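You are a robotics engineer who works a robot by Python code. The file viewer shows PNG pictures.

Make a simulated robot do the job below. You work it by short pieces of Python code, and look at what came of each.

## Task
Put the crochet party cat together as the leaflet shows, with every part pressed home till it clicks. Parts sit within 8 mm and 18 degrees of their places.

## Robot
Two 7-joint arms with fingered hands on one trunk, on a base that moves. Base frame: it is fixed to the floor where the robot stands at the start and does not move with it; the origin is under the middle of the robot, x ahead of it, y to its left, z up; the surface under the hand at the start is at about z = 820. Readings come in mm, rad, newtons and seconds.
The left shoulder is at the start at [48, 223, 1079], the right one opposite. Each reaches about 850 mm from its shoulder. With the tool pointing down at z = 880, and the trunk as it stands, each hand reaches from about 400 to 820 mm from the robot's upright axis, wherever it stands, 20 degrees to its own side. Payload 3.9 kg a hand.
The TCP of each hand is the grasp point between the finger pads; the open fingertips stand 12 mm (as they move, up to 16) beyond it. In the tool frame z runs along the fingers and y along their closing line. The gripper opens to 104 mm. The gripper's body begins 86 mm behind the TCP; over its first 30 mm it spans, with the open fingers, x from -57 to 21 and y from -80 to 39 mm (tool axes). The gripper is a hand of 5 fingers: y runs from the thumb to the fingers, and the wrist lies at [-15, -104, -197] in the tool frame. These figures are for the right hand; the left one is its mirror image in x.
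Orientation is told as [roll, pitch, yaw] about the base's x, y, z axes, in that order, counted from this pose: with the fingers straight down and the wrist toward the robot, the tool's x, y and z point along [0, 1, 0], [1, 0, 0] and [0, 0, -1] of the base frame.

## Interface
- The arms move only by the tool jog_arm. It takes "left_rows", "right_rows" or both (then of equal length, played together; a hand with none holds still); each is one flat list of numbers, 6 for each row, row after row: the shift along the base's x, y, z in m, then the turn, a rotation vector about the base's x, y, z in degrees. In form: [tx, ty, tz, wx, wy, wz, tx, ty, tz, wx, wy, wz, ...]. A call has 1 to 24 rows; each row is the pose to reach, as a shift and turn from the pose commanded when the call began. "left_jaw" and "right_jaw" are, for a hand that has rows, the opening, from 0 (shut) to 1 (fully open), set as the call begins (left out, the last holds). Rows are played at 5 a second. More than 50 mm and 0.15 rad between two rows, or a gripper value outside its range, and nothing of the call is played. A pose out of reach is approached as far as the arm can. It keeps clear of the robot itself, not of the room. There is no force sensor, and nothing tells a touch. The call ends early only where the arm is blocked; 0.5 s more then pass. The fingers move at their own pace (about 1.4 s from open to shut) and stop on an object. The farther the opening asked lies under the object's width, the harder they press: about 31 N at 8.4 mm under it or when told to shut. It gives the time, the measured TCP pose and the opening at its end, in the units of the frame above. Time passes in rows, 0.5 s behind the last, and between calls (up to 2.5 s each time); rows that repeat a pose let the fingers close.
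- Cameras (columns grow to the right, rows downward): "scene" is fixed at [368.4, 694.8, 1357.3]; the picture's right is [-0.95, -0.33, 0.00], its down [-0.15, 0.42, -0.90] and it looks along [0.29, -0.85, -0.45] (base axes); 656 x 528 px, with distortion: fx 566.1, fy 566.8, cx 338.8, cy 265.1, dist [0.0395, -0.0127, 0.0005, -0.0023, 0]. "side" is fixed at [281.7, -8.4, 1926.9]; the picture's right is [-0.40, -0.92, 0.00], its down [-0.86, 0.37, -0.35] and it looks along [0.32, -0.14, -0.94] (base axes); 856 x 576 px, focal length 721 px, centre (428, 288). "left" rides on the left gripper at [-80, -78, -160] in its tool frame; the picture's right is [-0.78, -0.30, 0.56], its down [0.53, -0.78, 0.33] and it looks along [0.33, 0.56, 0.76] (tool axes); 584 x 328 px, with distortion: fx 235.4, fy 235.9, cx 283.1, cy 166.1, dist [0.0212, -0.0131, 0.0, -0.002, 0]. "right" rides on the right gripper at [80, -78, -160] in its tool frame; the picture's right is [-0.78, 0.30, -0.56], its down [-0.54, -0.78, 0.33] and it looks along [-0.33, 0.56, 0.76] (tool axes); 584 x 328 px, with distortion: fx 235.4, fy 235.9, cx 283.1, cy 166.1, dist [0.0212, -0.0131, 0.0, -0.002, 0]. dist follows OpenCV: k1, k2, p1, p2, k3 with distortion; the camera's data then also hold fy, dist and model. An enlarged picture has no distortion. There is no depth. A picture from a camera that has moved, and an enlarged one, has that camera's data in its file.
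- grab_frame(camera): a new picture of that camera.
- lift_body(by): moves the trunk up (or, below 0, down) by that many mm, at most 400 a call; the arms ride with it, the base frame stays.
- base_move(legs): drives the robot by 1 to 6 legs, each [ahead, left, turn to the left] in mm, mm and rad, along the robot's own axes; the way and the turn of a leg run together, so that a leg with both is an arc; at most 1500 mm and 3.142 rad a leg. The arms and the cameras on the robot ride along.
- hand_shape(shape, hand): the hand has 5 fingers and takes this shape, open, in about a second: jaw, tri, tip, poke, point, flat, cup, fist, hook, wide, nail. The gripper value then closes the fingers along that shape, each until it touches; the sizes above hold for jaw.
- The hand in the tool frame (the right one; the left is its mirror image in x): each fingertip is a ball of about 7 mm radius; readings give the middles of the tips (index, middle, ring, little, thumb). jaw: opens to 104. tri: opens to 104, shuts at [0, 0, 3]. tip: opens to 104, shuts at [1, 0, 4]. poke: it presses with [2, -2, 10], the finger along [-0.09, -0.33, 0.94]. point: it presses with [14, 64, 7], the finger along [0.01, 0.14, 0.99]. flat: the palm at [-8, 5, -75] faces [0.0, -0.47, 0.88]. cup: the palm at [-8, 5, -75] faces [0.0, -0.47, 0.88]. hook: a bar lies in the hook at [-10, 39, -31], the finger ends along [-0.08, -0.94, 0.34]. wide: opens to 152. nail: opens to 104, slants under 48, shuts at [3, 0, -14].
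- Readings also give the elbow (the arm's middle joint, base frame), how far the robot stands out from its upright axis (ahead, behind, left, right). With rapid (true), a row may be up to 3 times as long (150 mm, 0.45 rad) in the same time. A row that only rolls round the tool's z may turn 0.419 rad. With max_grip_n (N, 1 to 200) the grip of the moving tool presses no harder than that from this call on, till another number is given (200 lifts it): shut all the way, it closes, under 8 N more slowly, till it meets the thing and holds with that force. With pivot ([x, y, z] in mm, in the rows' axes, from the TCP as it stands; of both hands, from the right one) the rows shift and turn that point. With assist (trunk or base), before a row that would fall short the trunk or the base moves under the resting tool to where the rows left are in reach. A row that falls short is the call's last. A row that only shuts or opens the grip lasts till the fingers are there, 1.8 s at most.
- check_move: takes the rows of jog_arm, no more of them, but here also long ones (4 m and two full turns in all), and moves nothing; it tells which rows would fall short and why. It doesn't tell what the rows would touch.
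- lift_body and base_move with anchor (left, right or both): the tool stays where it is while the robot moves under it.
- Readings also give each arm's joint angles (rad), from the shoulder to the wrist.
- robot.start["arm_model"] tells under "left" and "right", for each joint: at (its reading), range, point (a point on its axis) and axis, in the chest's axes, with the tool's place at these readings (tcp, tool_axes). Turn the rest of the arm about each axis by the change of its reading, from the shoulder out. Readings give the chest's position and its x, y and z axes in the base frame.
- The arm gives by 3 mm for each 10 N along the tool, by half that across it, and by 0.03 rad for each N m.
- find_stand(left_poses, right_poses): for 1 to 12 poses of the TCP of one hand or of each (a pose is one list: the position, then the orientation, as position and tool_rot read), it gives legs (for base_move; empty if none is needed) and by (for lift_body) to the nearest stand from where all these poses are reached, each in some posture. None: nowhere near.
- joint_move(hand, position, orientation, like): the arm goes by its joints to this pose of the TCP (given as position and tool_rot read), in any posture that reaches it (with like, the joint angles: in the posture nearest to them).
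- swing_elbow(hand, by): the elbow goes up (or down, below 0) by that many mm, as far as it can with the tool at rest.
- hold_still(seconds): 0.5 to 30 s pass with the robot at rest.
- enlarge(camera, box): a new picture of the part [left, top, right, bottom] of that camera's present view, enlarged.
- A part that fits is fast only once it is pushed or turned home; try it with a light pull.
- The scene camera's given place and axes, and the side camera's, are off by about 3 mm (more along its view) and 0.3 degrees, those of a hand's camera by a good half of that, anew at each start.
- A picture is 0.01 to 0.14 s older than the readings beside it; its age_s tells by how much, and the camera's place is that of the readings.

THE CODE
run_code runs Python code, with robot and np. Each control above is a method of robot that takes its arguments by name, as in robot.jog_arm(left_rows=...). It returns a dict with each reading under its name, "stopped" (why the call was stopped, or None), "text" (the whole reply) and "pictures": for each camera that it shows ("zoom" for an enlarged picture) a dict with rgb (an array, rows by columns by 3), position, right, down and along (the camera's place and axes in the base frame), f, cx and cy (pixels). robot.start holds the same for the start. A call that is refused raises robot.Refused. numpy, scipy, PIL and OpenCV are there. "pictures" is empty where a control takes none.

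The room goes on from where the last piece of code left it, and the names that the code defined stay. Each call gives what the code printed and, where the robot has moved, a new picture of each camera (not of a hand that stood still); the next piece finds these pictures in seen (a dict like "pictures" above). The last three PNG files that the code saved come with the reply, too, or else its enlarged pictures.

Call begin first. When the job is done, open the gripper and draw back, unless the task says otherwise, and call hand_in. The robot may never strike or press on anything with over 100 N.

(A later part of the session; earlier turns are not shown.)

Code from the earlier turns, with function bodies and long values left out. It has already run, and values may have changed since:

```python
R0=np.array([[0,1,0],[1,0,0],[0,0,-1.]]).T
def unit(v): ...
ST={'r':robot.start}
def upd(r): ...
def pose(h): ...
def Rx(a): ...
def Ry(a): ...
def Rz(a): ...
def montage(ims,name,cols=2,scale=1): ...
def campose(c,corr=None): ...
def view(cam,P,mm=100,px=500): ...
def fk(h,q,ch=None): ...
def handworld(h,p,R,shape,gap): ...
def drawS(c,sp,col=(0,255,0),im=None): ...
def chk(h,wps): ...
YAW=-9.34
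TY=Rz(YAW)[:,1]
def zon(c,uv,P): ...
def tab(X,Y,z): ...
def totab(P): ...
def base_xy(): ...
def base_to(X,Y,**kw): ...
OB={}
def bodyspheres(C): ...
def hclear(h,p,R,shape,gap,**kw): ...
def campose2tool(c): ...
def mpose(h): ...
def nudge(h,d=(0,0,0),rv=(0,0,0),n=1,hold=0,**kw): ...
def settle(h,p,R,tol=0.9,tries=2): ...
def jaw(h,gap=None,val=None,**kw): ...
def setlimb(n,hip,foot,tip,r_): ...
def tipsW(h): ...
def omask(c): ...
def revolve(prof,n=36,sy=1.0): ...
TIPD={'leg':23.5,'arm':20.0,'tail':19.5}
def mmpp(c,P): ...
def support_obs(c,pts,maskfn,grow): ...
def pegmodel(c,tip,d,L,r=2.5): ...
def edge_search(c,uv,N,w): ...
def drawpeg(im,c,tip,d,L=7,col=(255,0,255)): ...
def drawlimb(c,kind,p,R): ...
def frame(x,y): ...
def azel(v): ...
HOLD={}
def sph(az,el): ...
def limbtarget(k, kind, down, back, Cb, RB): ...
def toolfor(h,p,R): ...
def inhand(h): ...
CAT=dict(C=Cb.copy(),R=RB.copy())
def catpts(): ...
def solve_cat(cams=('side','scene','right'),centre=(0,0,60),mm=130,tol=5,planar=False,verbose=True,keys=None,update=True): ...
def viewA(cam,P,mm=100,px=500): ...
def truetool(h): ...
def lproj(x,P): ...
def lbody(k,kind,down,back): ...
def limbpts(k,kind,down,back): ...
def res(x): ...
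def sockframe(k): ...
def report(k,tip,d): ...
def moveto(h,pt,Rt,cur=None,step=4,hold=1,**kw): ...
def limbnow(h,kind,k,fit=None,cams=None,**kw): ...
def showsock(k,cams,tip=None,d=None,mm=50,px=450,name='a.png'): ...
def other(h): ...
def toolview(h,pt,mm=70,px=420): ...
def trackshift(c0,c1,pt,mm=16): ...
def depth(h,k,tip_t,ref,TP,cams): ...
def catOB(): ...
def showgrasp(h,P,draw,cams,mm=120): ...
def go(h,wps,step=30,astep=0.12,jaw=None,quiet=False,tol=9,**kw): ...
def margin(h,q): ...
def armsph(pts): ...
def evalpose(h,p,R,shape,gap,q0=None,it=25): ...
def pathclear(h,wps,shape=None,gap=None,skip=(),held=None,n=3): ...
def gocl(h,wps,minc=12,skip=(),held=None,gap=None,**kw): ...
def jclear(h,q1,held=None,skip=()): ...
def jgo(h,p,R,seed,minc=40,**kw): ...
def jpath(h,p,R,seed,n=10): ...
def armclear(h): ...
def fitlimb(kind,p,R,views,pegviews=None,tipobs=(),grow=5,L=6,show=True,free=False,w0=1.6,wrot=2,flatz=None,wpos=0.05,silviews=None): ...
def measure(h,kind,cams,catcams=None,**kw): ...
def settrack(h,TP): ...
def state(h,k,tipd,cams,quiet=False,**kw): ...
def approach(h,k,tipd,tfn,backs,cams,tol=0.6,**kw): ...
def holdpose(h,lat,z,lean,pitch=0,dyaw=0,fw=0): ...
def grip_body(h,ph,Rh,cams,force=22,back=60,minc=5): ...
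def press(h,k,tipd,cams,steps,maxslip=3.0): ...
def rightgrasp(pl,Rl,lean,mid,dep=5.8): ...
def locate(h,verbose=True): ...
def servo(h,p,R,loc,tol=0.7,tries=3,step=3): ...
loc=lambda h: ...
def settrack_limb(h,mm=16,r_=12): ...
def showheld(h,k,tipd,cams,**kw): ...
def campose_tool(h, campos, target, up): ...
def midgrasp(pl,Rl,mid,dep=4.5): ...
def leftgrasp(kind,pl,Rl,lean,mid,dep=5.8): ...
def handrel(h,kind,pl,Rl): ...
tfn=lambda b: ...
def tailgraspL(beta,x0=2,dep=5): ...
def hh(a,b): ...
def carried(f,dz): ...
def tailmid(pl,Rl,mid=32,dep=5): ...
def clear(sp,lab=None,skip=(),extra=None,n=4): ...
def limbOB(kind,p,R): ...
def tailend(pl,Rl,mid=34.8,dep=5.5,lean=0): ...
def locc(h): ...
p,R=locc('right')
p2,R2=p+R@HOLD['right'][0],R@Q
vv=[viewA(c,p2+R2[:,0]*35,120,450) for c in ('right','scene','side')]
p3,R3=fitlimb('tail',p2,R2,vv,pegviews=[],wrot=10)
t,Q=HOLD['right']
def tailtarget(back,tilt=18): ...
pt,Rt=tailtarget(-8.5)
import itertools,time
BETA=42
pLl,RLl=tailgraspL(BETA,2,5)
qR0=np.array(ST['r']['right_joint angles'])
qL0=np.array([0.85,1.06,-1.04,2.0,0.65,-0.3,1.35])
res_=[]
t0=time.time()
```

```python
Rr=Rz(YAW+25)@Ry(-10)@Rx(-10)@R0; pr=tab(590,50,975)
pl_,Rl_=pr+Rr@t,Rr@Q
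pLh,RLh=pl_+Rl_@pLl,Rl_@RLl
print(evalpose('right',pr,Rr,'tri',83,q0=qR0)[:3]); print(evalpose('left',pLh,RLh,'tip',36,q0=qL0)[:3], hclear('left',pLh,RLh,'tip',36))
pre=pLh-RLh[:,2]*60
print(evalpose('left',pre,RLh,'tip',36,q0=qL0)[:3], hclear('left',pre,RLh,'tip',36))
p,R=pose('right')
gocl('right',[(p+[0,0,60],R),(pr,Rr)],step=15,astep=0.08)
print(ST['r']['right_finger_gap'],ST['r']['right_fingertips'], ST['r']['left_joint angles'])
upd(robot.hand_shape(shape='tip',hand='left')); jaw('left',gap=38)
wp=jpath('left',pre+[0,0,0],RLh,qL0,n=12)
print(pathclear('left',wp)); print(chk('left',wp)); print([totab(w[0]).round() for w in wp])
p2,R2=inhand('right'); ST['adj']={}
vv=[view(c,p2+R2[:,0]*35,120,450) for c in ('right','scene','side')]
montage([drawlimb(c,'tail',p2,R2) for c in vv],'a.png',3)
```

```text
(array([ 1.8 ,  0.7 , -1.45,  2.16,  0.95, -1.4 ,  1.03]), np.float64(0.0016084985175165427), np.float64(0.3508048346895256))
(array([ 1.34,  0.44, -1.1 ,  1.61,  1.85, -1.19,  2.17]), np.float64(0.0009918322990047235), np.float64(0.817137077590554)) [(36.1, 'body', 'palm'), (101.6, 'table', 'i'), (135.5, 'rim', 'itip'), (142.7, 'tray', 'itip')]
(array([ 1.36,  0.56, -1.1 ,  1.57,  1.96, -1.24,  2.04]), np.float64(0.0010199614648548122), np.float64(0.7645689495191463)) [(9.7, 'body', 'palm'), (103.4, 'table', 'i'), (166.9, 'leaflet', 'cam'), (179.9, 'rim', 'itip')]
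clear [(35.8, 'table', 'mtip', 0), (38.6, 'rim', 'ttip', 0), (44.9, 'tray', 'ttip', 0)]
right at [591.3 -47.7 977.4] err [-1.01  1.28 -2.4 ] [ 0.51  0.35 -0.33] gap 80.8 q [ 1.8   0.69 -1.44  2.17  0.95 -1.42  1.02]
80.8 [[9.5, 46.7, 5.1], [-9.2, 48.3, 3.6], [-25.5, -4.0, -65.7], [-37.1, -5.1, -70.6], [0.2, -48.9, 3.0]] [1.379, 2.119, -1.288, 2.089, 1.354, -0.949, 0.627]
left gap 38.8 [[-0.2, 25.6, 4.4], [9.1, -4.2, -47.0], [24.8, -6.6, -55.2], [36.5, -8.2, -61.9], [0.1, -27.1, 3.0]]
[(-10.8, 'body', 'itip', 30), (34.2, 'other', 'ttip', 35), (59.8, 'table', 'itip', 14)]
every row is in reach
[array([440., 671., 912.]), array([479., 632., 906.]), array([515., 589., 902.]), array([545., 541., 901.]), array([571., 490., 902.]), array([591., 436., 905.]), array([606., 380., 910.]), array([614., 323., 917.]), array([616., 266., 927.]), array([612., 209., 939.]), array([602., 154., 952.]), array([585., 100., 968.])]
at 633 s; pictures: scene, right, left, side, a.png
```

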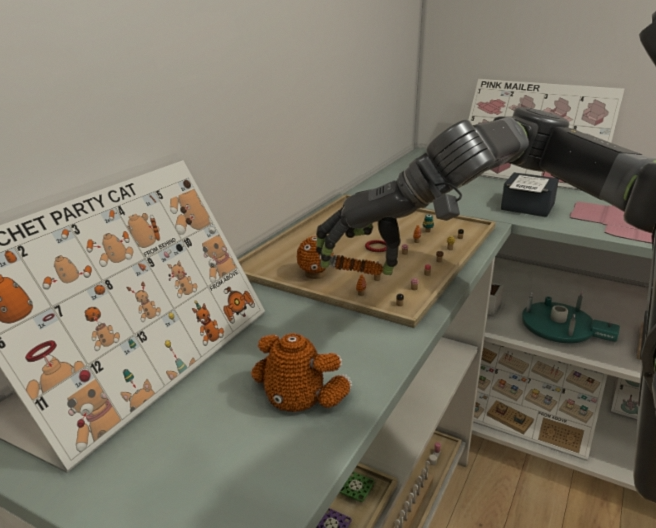

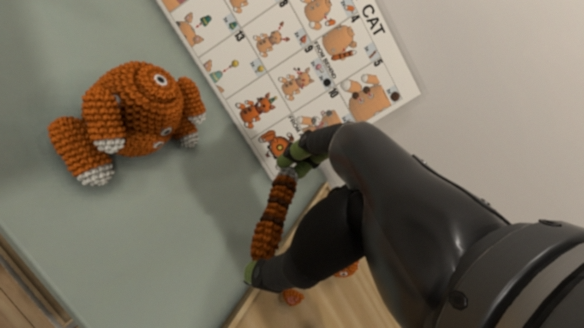

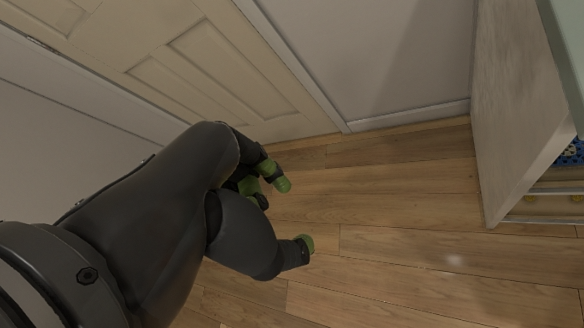

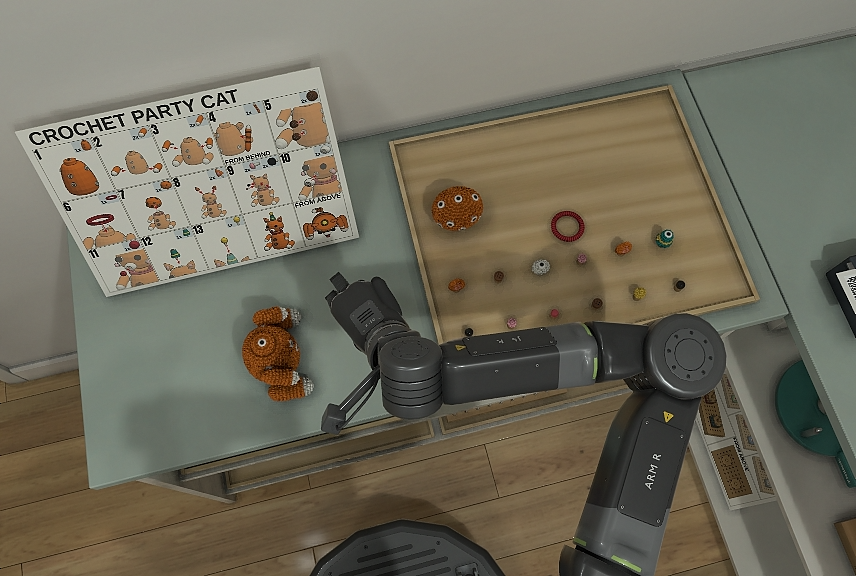

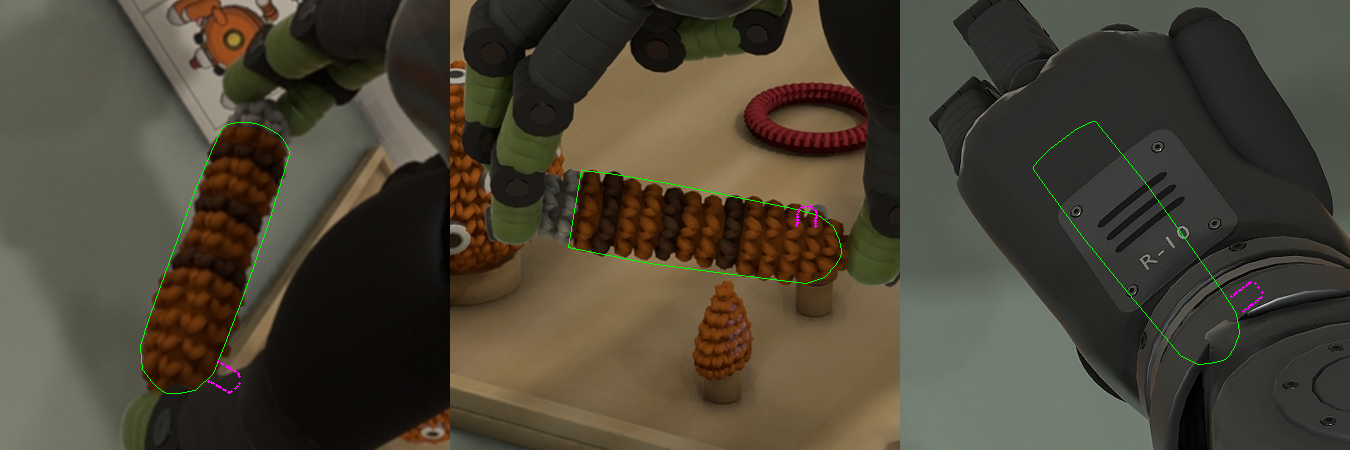

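```python
pr=tab(585,50,1030)
gocl('right',[(pr,Rr)],step=15)
p,R=mpose('right'); pl_,Rl_=p+R@t,R@Q
pLh,RLh=pl_+Rl_@pLl,Rl_@RLl; pre=pLh-RLh[:,2]*55
ql=evalpose('left',pre,RLh,'tip',36,q0=qL0); print(ql[:3])
wp=jpath('left',pre,RLh,qL0,n=12)
wp=[(w[0]+np.array([0,0,55*np.sin(np.pi*(i+1)/12)]),w[1]) for i,w in enumerate(wp)]
print(pathclear('left',wp)); print(chk('left',wp)); print([totab(w[0]).round() for w in wp])
```

```text
clear [(130.3, 'body', 'itip', 0), (155.2, 'table', 'ttip', 0), (163.1, 'rim', 'ttip', 0)]
right at [ 584.6  -44.1 1027. ] err [ 0.76 -1.5   3.  ] [0.13 0.06 0.1 ] gap 80.3 q [ 1.88  0.67 -1.35  2.13  1.09 -1.49  0.99]
(array([ 1.46,  0.55, -1.09,  1.59,  2.01, -1.28,  2.12]), np.float64(0.0009886793577428099), np.float64(0.7279152399793221))
[(30.6, 'other', 'ttip', 35), (55.8, 'body', 'itip', 30), (129.7, 'table', 'itip', 12)]
every row is in reach
[array([441., 669., 928.]), array([482., 629., 939.]), array([518., 584., 951.]), array([549., 535., 963.]), array([574., 483., 975.]), array([594., 428., 985.]), array([608., 372., 994.]), array([ 615.,  316., 1001.]), array([ 616.,  259., 1007.]), array([ 610.,  203., 1012.]), array([ 597.,  148., 1016.]), array([ 578.,   96., 1021.])]
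at 634 s; pictures: scene, right, side
```

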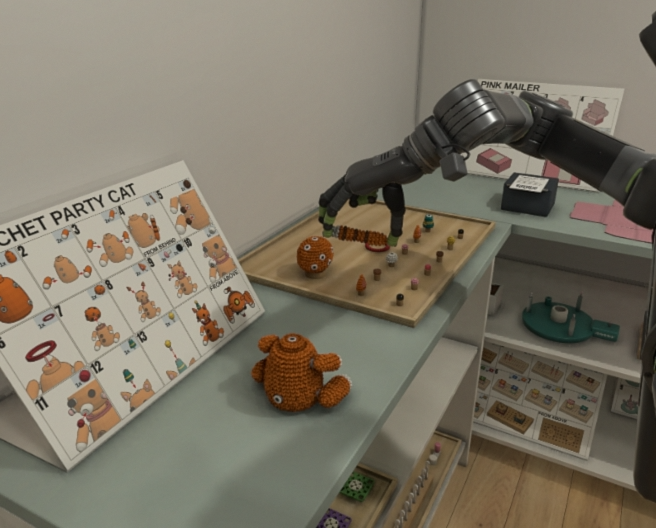

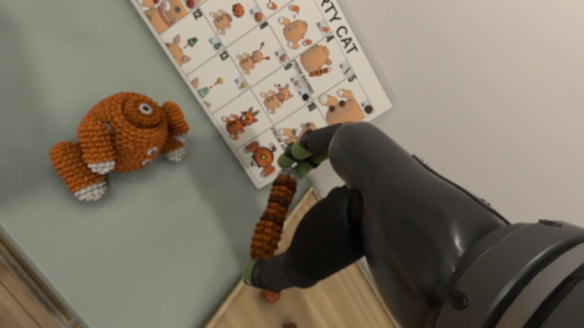

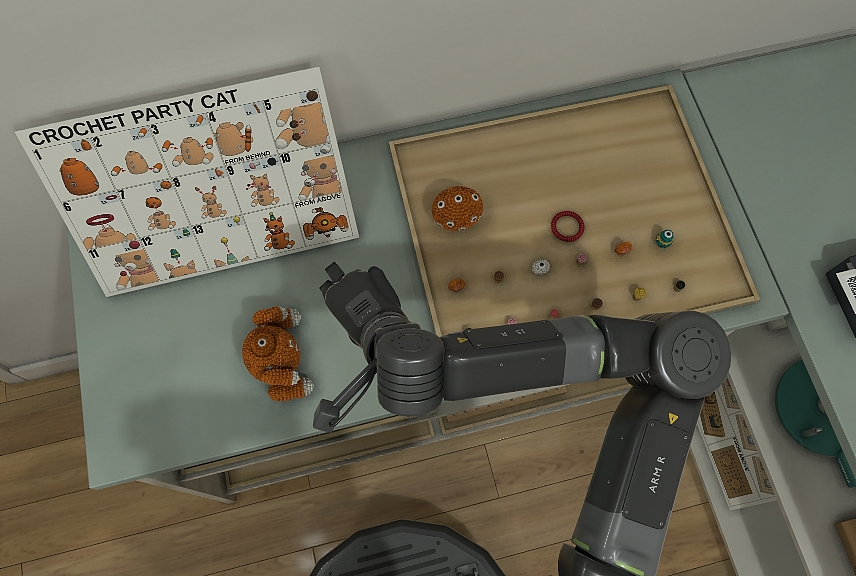

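```python
gocl('left',wp[:-2],minc=30,step=30,astep=0.1)
print(armclear('left'))
gocl('left',wp[-2:],minc=20,step=20,astep=0.1)
ST['adj']={}
p2,R2=inhand('right')
vv=[view(c,p2+R2[:,0]*25,120,450) for c in ('right','left','scene','side')]
p3,R3=fitlimb('tail',p2,R2,vv[:2],pegviews=[],wrot=10)
montage([drawlimb(c,'tail',p3,R3) for c in vv],'fit.png',2)
p,R=mpose('right'); print(R.T@(p3-p),R.T@R3)
```

```text
clear [(56.7, 'body', 'itip', 29), (104.1, 'other', 'ttip', 29), (129.7, 'table', 'itip', 12)]
left at [ 633.9  101.4 1009.7] err [ 0.47 -0.25  2.16] [-0.23  0.29 -0.  ] gap 38.6 q [ 1.49  0.82 -1.11  1.68  1.92 -1.25  1.9 ]
(206.8, 'table', '')
clear [(32.5, 'other', 'ttip', 5), (54.5, 'body', 'itip', 0), (148.7, 'table', 'curl', 0)]
left at [ 583.9    4.3 1024.3] err [ 1.91 -2.94 -3.62] [ 0.13 -0.37  0.12] gap 38.6 q [ 1.5   0.59 -1.14  1.62  2.06 -1.24  2.11]
limb [ 555.66  -54.76 1018.13] axis [14.8  8.8] peg [-75.9   4.7] tip [ 560.03  -72.16 1019.6 ]
[  0.57 -31.54   4.  ] [[-0.01 -1.    0.09]
 [ 1.   -0.01 -0.02]
 [ 0.02  0.09  1.  ]]
at 642 s; pictures: scene, left, side, fit.png
```

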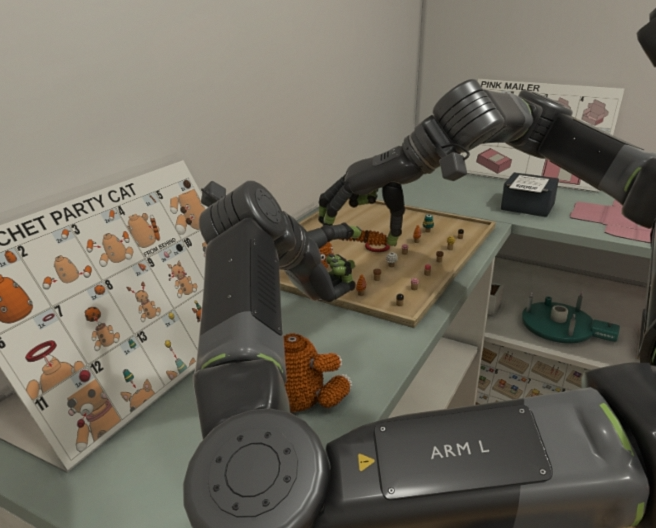

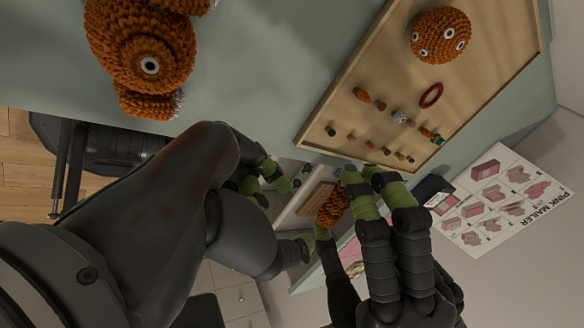

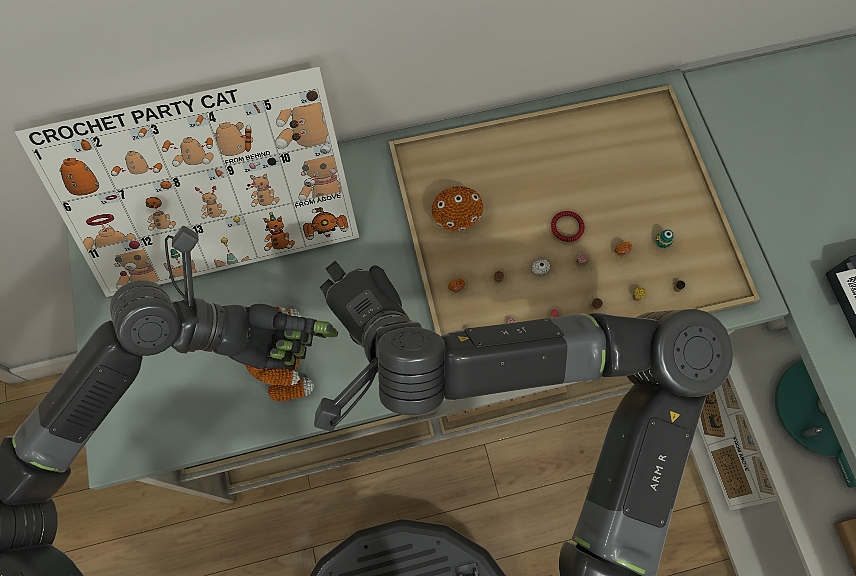

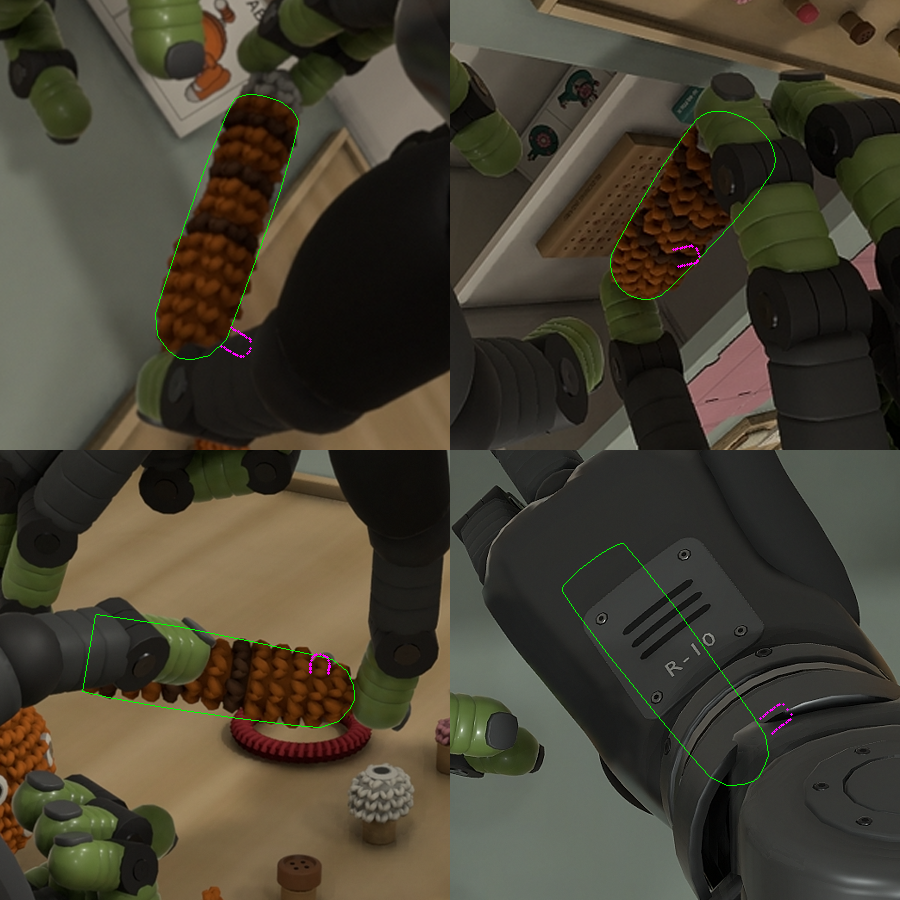

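```python
p,R=mpose('right'); HOLD['right']=(R.T@(p3-p),R.T@R3)
pl_,Rl_=p3,R3
pLh,RLh=pl_+Rl_@pLl,Rl_@RLl
servo('left',pLh-RLh[:,2]*22,RLh,mpose,step=6,tol=1)
vv=[view(c,pl_+Rl_[:,0]*25,120,450) for c in ('right','left')]
pl_,Rl_=fitlimb('tail',pl_,Rl_,vv,pegviews=[],wrot=30,show=False)
pLh,RLh=pl_+Rl_@pLl,Rl_@RLl
servo('left',pLh,RLh,mpose,step=3,tol=0.8)
print(hh(other('left'),other('right')))
ims=[view(cam,pl_+Rl_[:,0]*10,80,450) for cam in ('right','left','scene')]
montage([drawS(c,np.c_[tipsW('left'),[7]*5][[0,4]],im=drawlimb(c,'tail',pl_,Rl_)) for c in ims],'a.png',3)
```

```text
servo left err(tool) [ 0.39  0.59 -0.04]
limb [ 556.18  -55.7  1017.52] axis [15.9  8.8] peg [-74.9   4.9] tip [ 560.86  -73.02 1019.05]
servo left err(tool) [ 1.34 -1.57 -1.05]
6.633721865071566
at 649 s; pictures: scene, left, side, a.png
```

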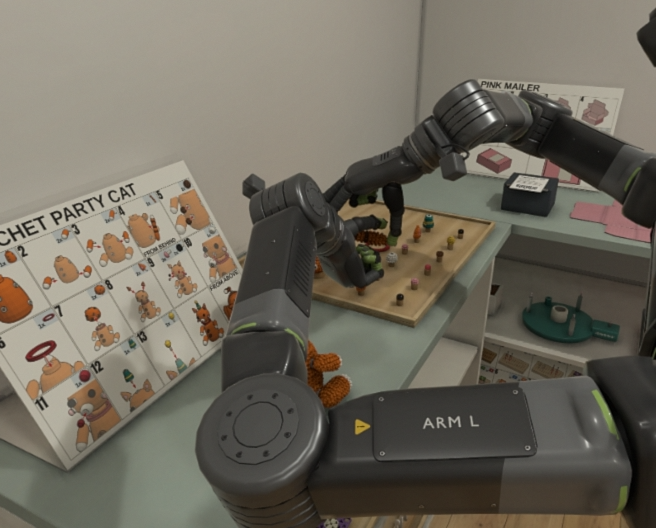

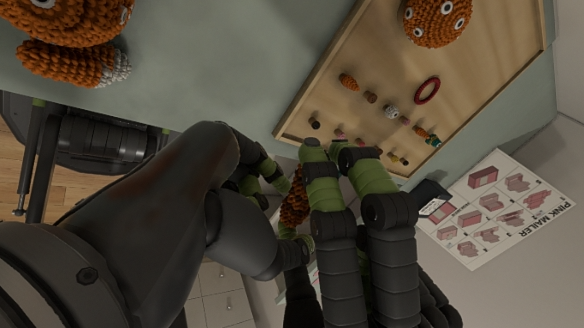

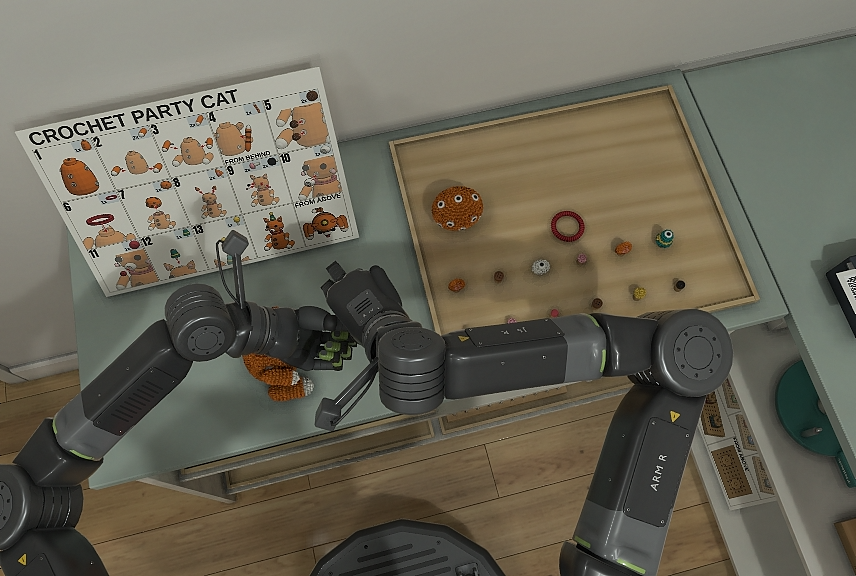

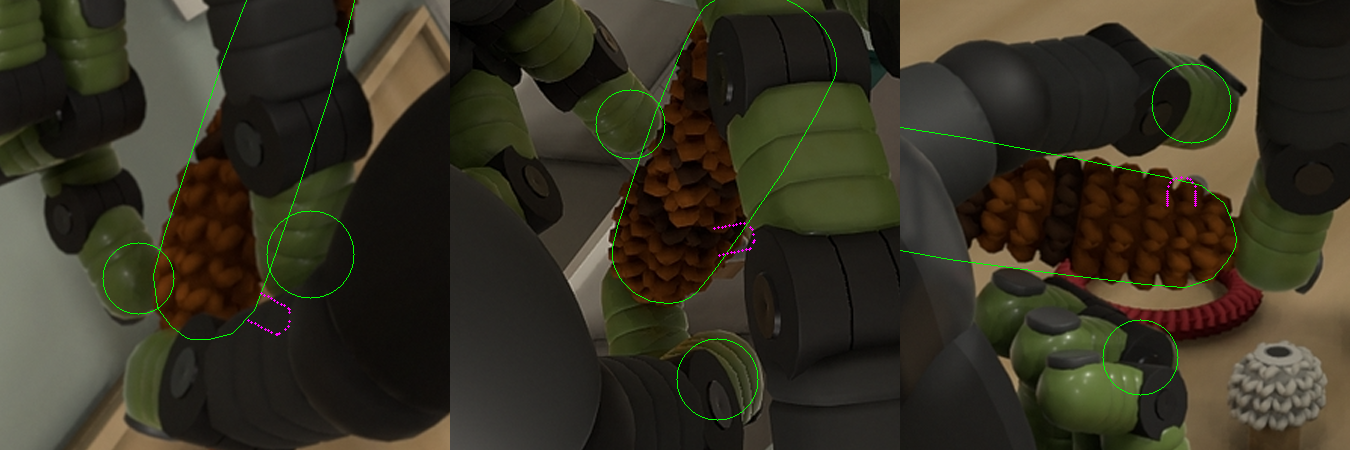

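```python
def relL():
    out=[]
    pR,RR=mpose('right'); a,A=pR+RR@HOLD['right'][0],RR@HOLD['right'][1]
    pL,RL=mpose('left'); out.append(A.T@(pL+RL[:,2]*5-a))
    c=view('left',a+A[:,0]*10,70,400)
    b,B=fitlimb('tail',a,A,[c],pegviews=[],wrot=300,wpos=0.5,show=False); pc,Rc=campose2tool(c); out.append(B.T@(pc+Rc[:,2]*5-b))
    out.append(Rl_.T@(pL+RL[:,2]*5-pl_))
    o,_=campose(c); print('view dir in limb',A.T@unit(a-o))
    return out
print(relL())
```

```text
limb [ 556.55  -54.46 1018.18] axis [14.9  8.7] peg [-75.9   4.7] tip [ 560.93  -71.86 1019.65]
view dir in limb [-0.86  0.36  0.38]
[array([2.04, 2.41, 2.35]), array([1.93, 2.53, 2.63]), array([2.3 , 1.67, 1.6 ])]
at 649 s; pictures: 1608_zoom.png
```

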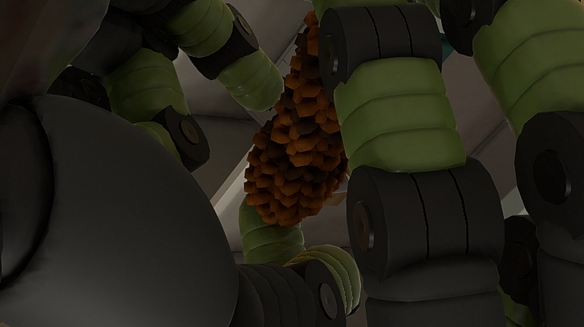

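```python
nudge('left',Rl_@np.array([0,-1.7,-1.7]),hold=2)
print(relL())
jaw('left',gap=24,max_grip_n=5)
print(relL())
ims=[view(cam,pl_+Rl_[:,0]*10,80,450) for cam in ('right','left','scene')]
montage([drawS(c,np.c_[tipsW('left'),[7]*5][[0,4]],im=drawlimb(c,'tail',pl_,Rl_)) for c in ims],'a.png',3)
```

```text
limb [ 556.56  -54.33 1018.8 ] axis [14.9  8.7] peg [-75.8   4.7] tip [ 560.95  -71.72 1020.26]
view dir in limb [-0.85  0.36  0.39]
[array([2.68, 0.96, 0.34]), array([1.97, 0.7 , 0.45]), array([ 2.97,  0.23, -0.41])]
left gap 24.4 [[-1.5, 18.0, 4.3], [9.1, -4.2, -47.0], [24.8, -6.6, -55.2], [36.5, -8.2, -61.9], [0.0, -18.2, 3.5]]
limb [ 556.2   -54.62 1018.24] axis [14.9  8.7] peg [-75.8   4.7] tip [ 560.59  -72.01 1019.7 ]
view dir in limb [-0.85  0.36  0.39]
[array([2.66, 0.95, 0.48]), array([2.43, 0.54, 0.13]), array([ 2.94,  0.22, -0.27])]
at 651 s; pictures: scene, left, side, a.png
```

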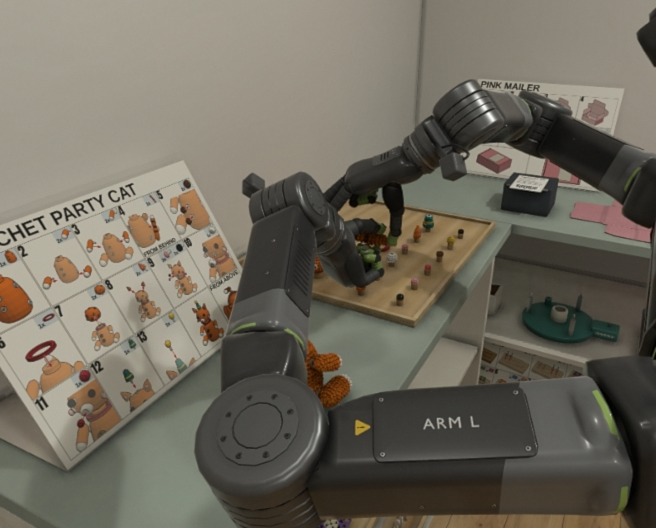

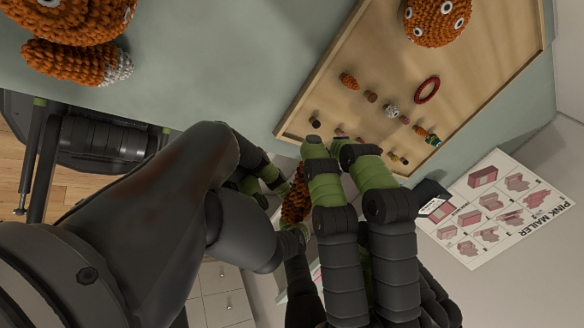

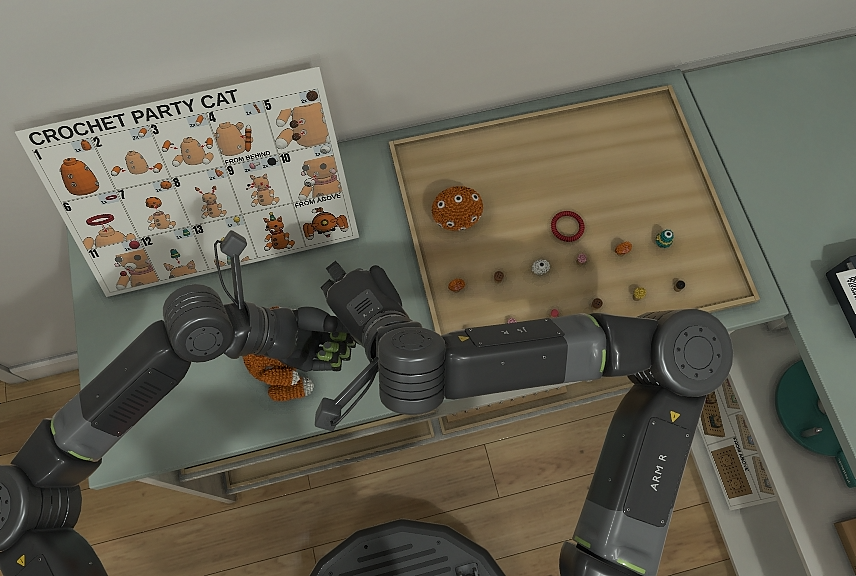

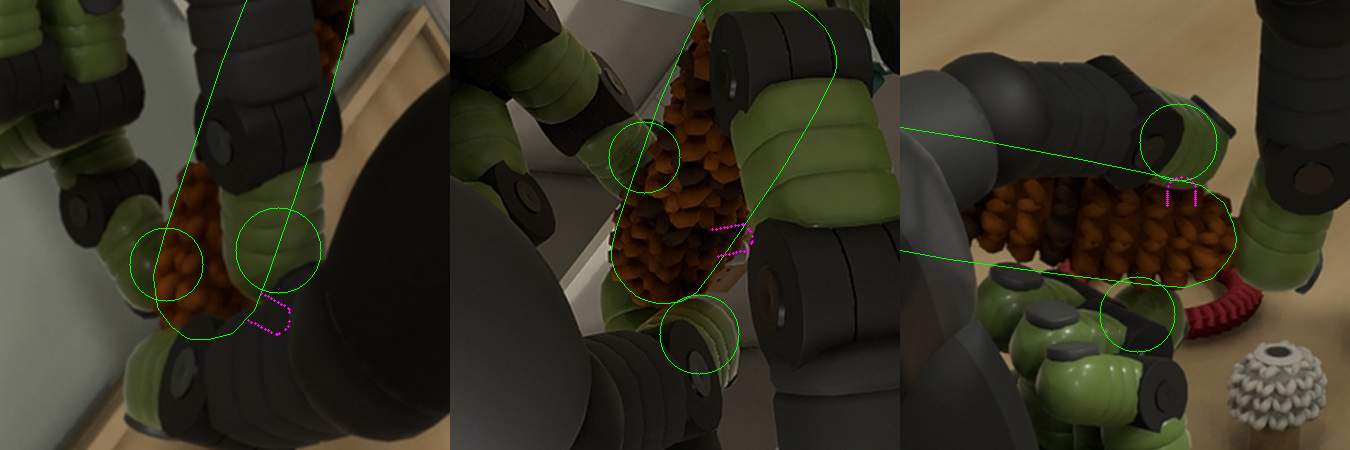

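```python
jaw('left',gap=8,max_grip_n=5); jaw('left',val=0.0,max_grip_n=12)
ims=[view(cam,pl_+Rl_[:,0]*10,80,450) for cam in ('right','left','scene')]
pR,RR=mpose('right'); a,A=pR+RR@HOLD['right'][0],RR@HOLD['right'][1]
pL,RL=mpose('left'); HOLD['left']=(RL.T@(a-pL),RL.T@A); print(HOLD['left'])
montage([drawS(c,np.c_[tipsW('left'),[7]*5][[0,4]],im=drawlimb(c,'tail',a,A)) for c in ims],'a.png',3)
```

```text
left gap 15.8 [[-1.1, 13.5, 3.8], [8.7, -2.8, -52.0], [25.5, -7.1, -61.0], [36.1, -8.1, -65.8], [-0.3, -15.3, 1.9]]
left gap 14.5 [[-0.9, 12.5, 4.1], [8.5, -1.6, -57.7], [24.7, -6.3, -64.6], [37.1, -6.0, -70.3], [-0.3, -15.3, 1.9]]
(array([ 2.66, -1.01,  5.66]), array([[-0.76, -0.65, -0.  ],
       [ 0.  , -0.  ,  1.  ],
       [-0.65,  0.76,  0.  ]]))
at 653 s; pictures: scene, left, side, a.png
```

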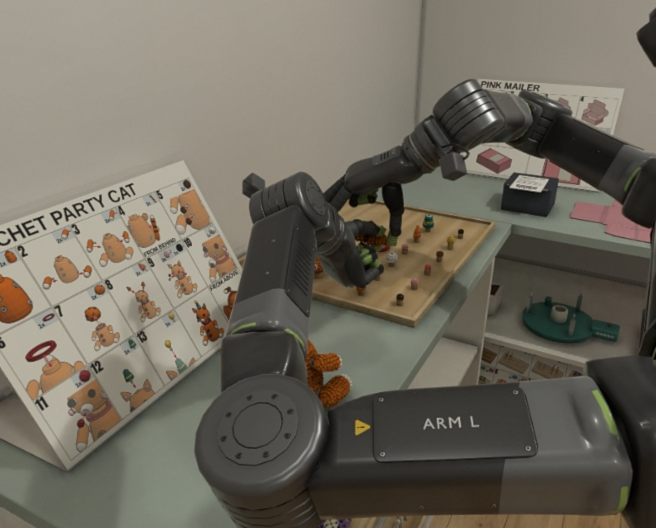

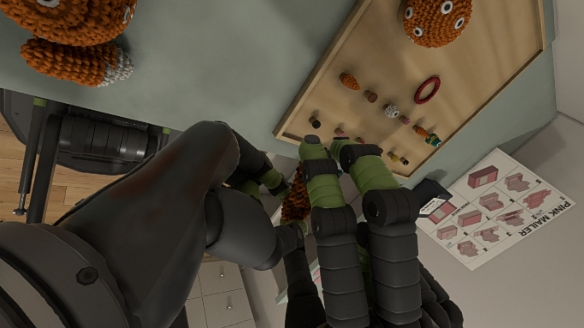

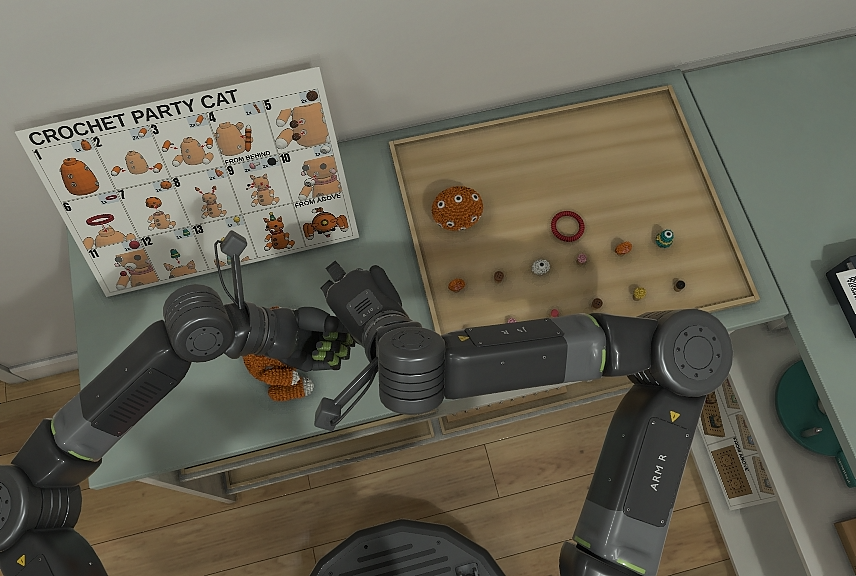

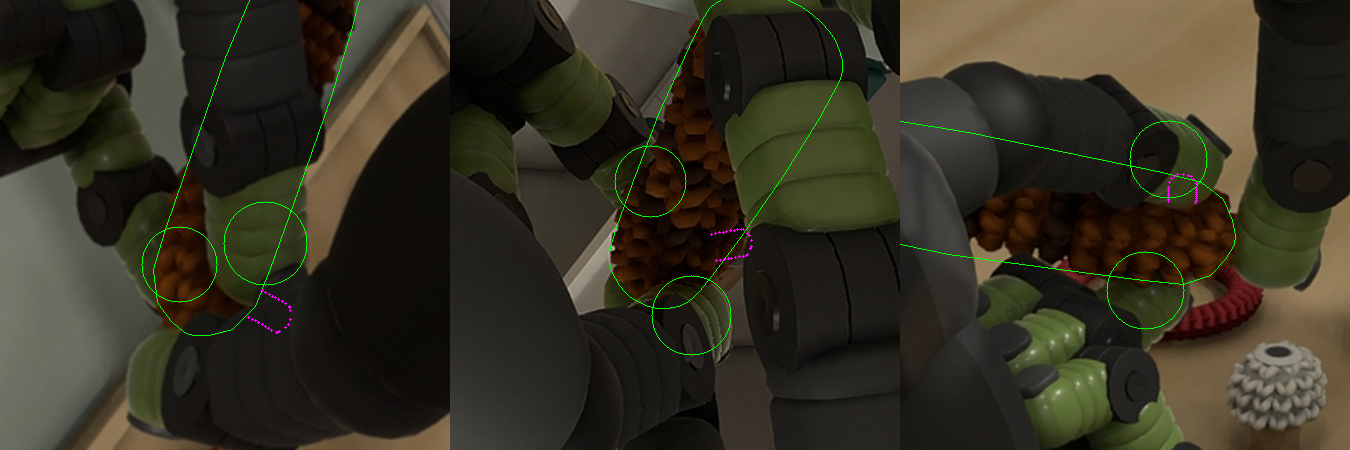

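```python
jaw('right',gap=92); jaw('right',val=1.0)
p,R=pose('right')
wp=[(p-R[:,2]*25-R[:,0]*8,R),(p-R[:,2]*45-R[:,0]*70,R),(tab(560,-120,1050),R)]
gocl('right',wp,minc=5,step=12,gap=103)
print(ST['r']['left_finger_gap'],ST['r']['left_fingertips'])
a,A=inhand('left')
vv=[view(c,a+A[:,0]*25,120,450) for c in ('right','left','scene','side')]
montage([drawlimb(c,'tail',a,A) for c in vv],'fit.png',2)
```

```text
right gap 92.9 [[8.7, 52.6, 4.5], [-9.5, 52.4, 3.8], [-24.7, -7.1, -56.8], [-36.5, -8.1, -62.5], [-1.6, -53.2, 3.2]]
right gap 102.0 [[9.1, 58.4, 2.6], [-9.0, 59.6, 3.6], [-24.7, -7.1, -56.8], [-36.5, -8.1, -62.5], [0.5, -59.0, 1.8]]
clear [(17.4, 'other', 'ttip', 0), (161.3, 'body', 'itip', 0), (182.1, 'earA', 'mtip', 12)]
right at [ 532.3 -208.9 1050.6] err [ 0.8  -0.39 -0.6 ] [-0.19 -0.17  0.08] gap 102.0 q [ 1.82  1.23 -1.19  2.23  1.32 -1.34  0.56]
12.6 [[-0.9, 12.5, 4.1], [8.5, -1.6, -57.7], [24.8, -3.9, -64.7], [37.1, -5.2, -69.2], [-0.6, -14.1, 1.7]]
at 661 s; pictures: scene, right, side, fit.png
```

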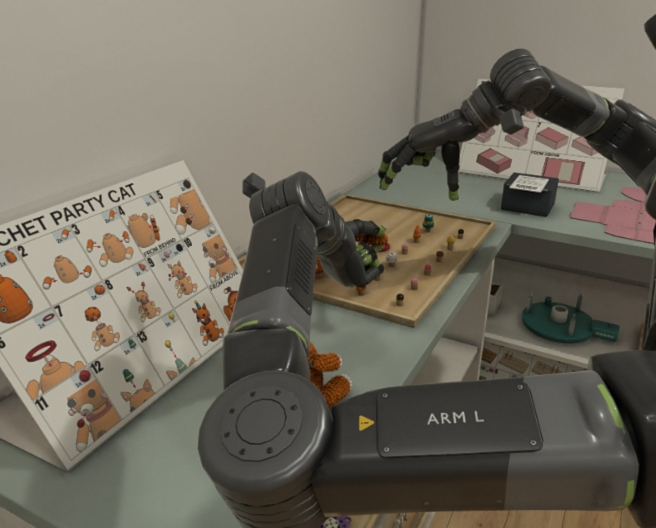

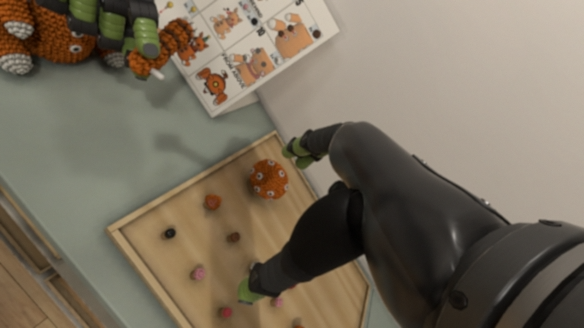

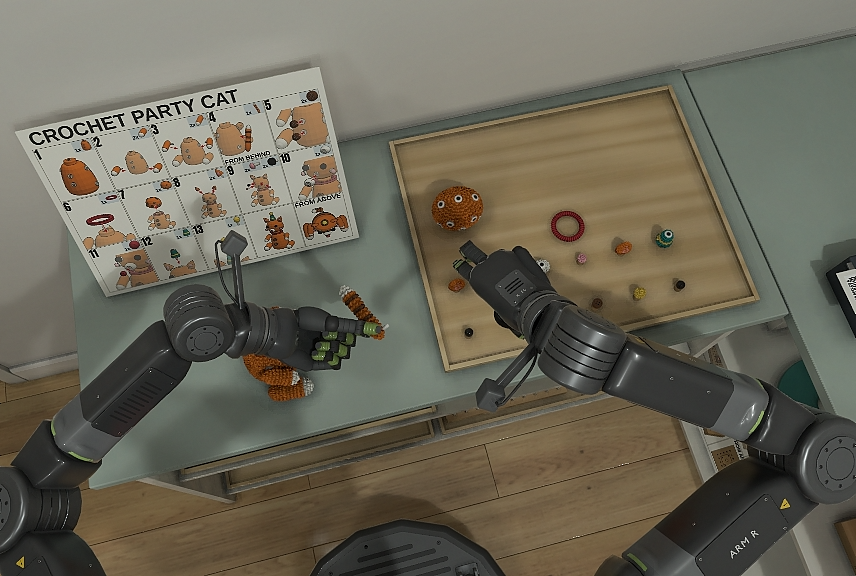

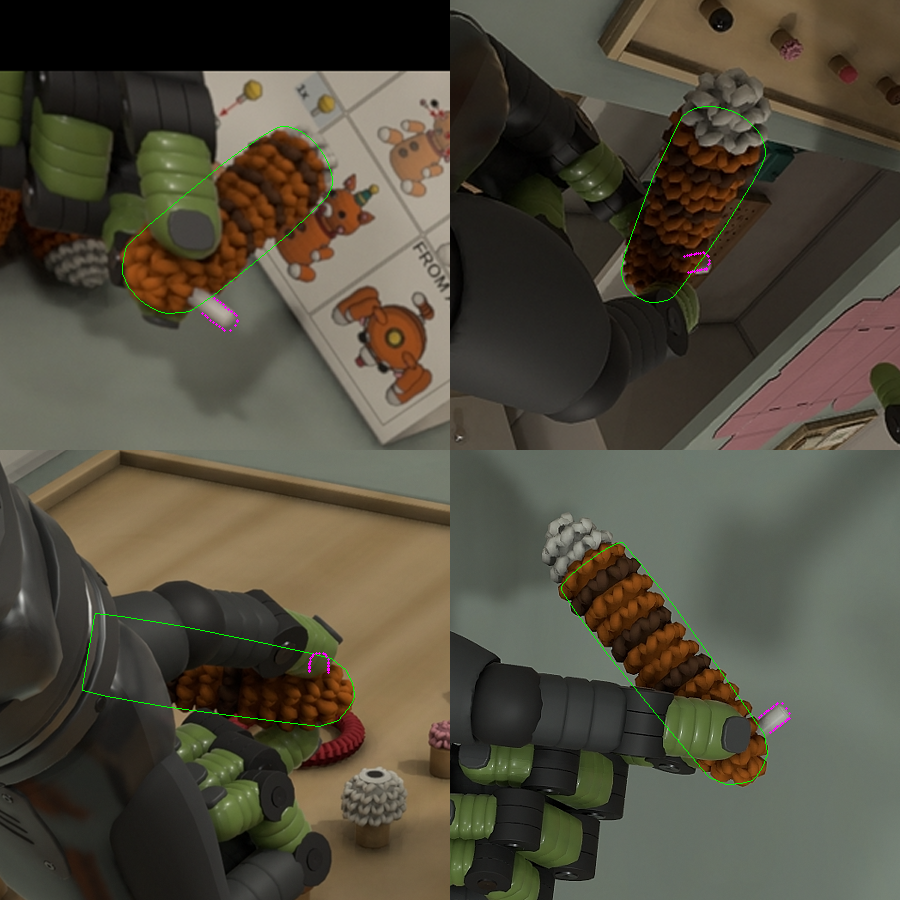

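```python
a,A=fitlimb('tail',a,A,[vv[0],vv[3]],silviews=[vv[0],vv[1],vv[3]],wrot=3,show=False)
pL,RL=mpose('left'); HOLD['left']=(RL.T@(a-pL),RL.T@A); print(HOLD['left'])
held=limbOB('tail',*HOLD['left'])
pi_,Ri_=toolfor('left',*tailtarget(40))
p,R=pose('left')
go('left',[(p+np.array([0,0,20])+TY*0,R),(tab(600,200,1060),R)],step=20)
wp=jpath('left',pi_+np.array([0,0,110])+TY*30,Ri_,qL0,n=8)
print(pathclear('left',wp,held=held),[totab(w[0]).round() for w in wp])
gocl('left',wp,held=held,minc=30,step=20,astep=0.08)
gocl('left',[(pi_,Ri_)],held=held,minc=10,step=12)
print(armclear('left'))
```

```text
limb [ 553.61  -55.37 1019.97] axis [14.3  5.9] peg [-76.4   6.7] tip [ 557.82  -72.75 1022.07]
(array([ 3.4 , -1.81,  5.53]), array([[-0.76, -0.65,  0.01],
       [ 0.05, -0.04,  1.  ],
       [-0.65,  0.76,  0.06]]))
left at [ 627.8  101.7 1060.5] err [-3.3  -1.73 -0.5 ] [ 0.04 -0.01  0.  ] gap 14.0 q [ 1.52  0.74 -1.05  1.5   2.15 -1.45  1.98]
[(79.9, 'body', 'held', 5), (115.3, 'table', 'curl', 9), (159.1, 'leaflet', 'i', 7)] [array([ 619.,  221., 1036.]), array([ 634.,  240., 1015.]), array([644., 260., 997.]), array([649., 280., 983.]), array([648., 298., 973.]), array([642., 314., 966.]), array([631., 325., 963.]), array([614., 333., 963.])]
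clear [(79.9, 'body', 'held', 5), (115.3, 'table', 'curl', 9), (159.1, 'leaflet', 'i', 7)]
left at [657.8 228.6 963.9] err [ 1.71 -0.07 -0.68] [-0.18 -0.28  0.19] gap 14.0 q [ 0.99  1.33 -0.97  2.06  1.35 -0.27  0.89]
clear [(16.1, 'table', 'held', 5), (40.2, 'body', 'held', 5), (138.4, 'leaflet', 'curl', 5)]
left at [653.  198.8 850.8] err [1.65 0.13 2.42] [-0.22  0.19 -0.14] gap 14.0 q [ 0.63  1.13 -0.86  1.97  0.85 -0.15  1.09]
(56.8, 'table', '')
at 673 s; pictures: scene, left, side
```

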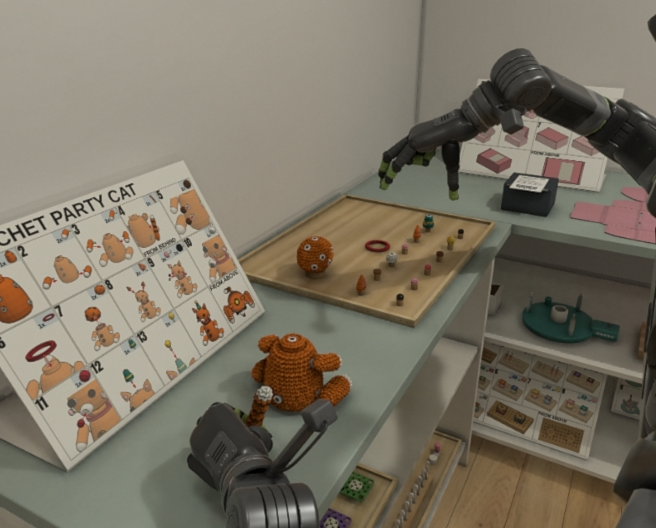

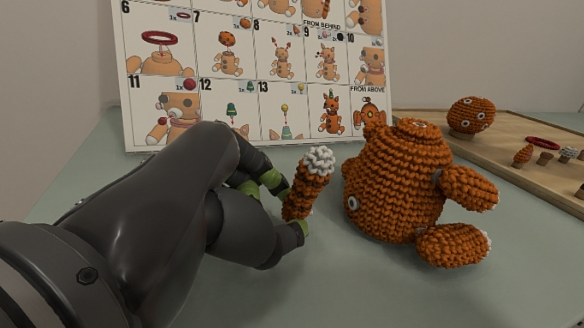

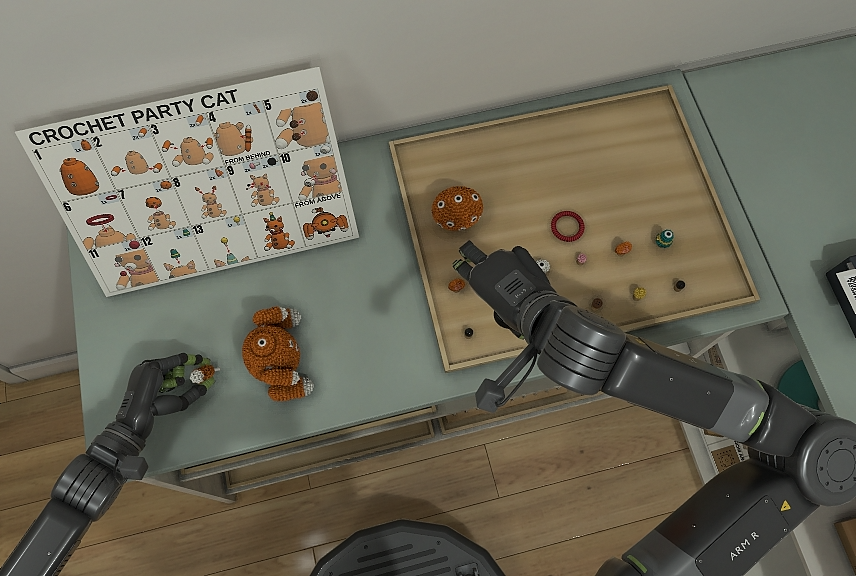

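```python
a,A=inhand('left'); tp=a+A[:,1]*15
best=[]
for X,Y,z in itertools.product((440,480),(200,240),(930,970,1010)):
  for upv in ([0,0,1.],unit(np.array([0,0,1.])-TY*0.7),unit(np.array([0,0,1.])-TY*2)):
    pc,Rc=campose_tool('right',tab(X,Y,z),tp-TY*20,upv)
    q,e,m,pts=evalpose('right',pc,Rc,'tri',103,q0=ST['r']['right_joint angles'])
    if e<1:
        ex_={'other':np.vstack([other('right'),armsph(fk('left',ST['r']['left_joint angles'])[2])])}
        cl=hclear('right',pc,Rc,'tri',103,extra=ex_,n=1)[0]; ca=clear(armsph(pts),extra=ex_,n=1)[0]
        best.append((round(m,2),X,Y,z,np.round(upv,1),cl,ca,pc,Rc))
for b in sorted(best,key=lambda b:-min(b[0],b[5][0]/60))[:8]: print(b[:7],totab(b[7]).round())
solve_cat(('side','scene','left'),planar=True)
vv=[viewA(c,a+A[:,1]*15,70,450) for c in ('left','scene','side')]
a,A=truetool('left'); a,A=a+A@HOLD['left'][0],A@HOLD['left'][1]
montage([drawlimb(c,'tail',a,A) for c in vv],'fit.png',3)
```

```text
(np.float64(0.29), 440, 200, 1010, array([-0.1, -0.9,  0.4]), (-8.5, 'table', 'm'), (144.6, 'table', '')) [500. 246. 830.]
(np.float64(0.2), 440, 240, 1010, array([-0.1, -0.9,  0.4]), (-8.5, 'table', 'm'), (137.4, 'other', '')) [504. 262. 827.]
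(np.float64(0.16), 480, 240, 1010, array([-0.1, -0.9,  0.4]), (-9.1, 'table', 'curl'), (67.2, 'table', '')) [519. 268. 821.]
(np.float64(0.55), 480, 200, 970, array([-0.1, -0.6,  0.8]), (-11.1, 'body', 'i'), (67.0, 'table', '')) [564. 209. 794.]
(np.float64(0.47), 440, 200, 970, array([0., 0., 1.]), (-11.8, 'body', 'i'), (113.3, 'rim', '')) [586. 169. 844.]
(np.float64(0.34), 480, 200, 1010, array([-0.1, -0.9,  0.4]), (-11.9, 'body', 'i'), (77.1, 'table', '')) [515. 255. 826.]
(np.float64(0.63), 480, 200, 1010, array([0., 0., 1.]), (-12.3, 'body', 'i'), (130.4, 'body', '')) [598. 168. 857.]
(np.float64(0.45), 440, 200, 1010, array([0., 0., 1.]), (-12.4, 'body', 'mtip'), (151.8, 'rim', '')) [569. 163. 868.]
cat [637.03  98.08 821.04] yaw -100.3 tilt [-0. -0.] moved [ 0.01  0.01 -0.  ] sd [0.05 0.06 0.06] obs {'side': ['neck', 'btnU'], 'scene': ['neck', 'tail'], 'left': ['tail']} rms 0.03
at 673 s; pictures: fit.png
```

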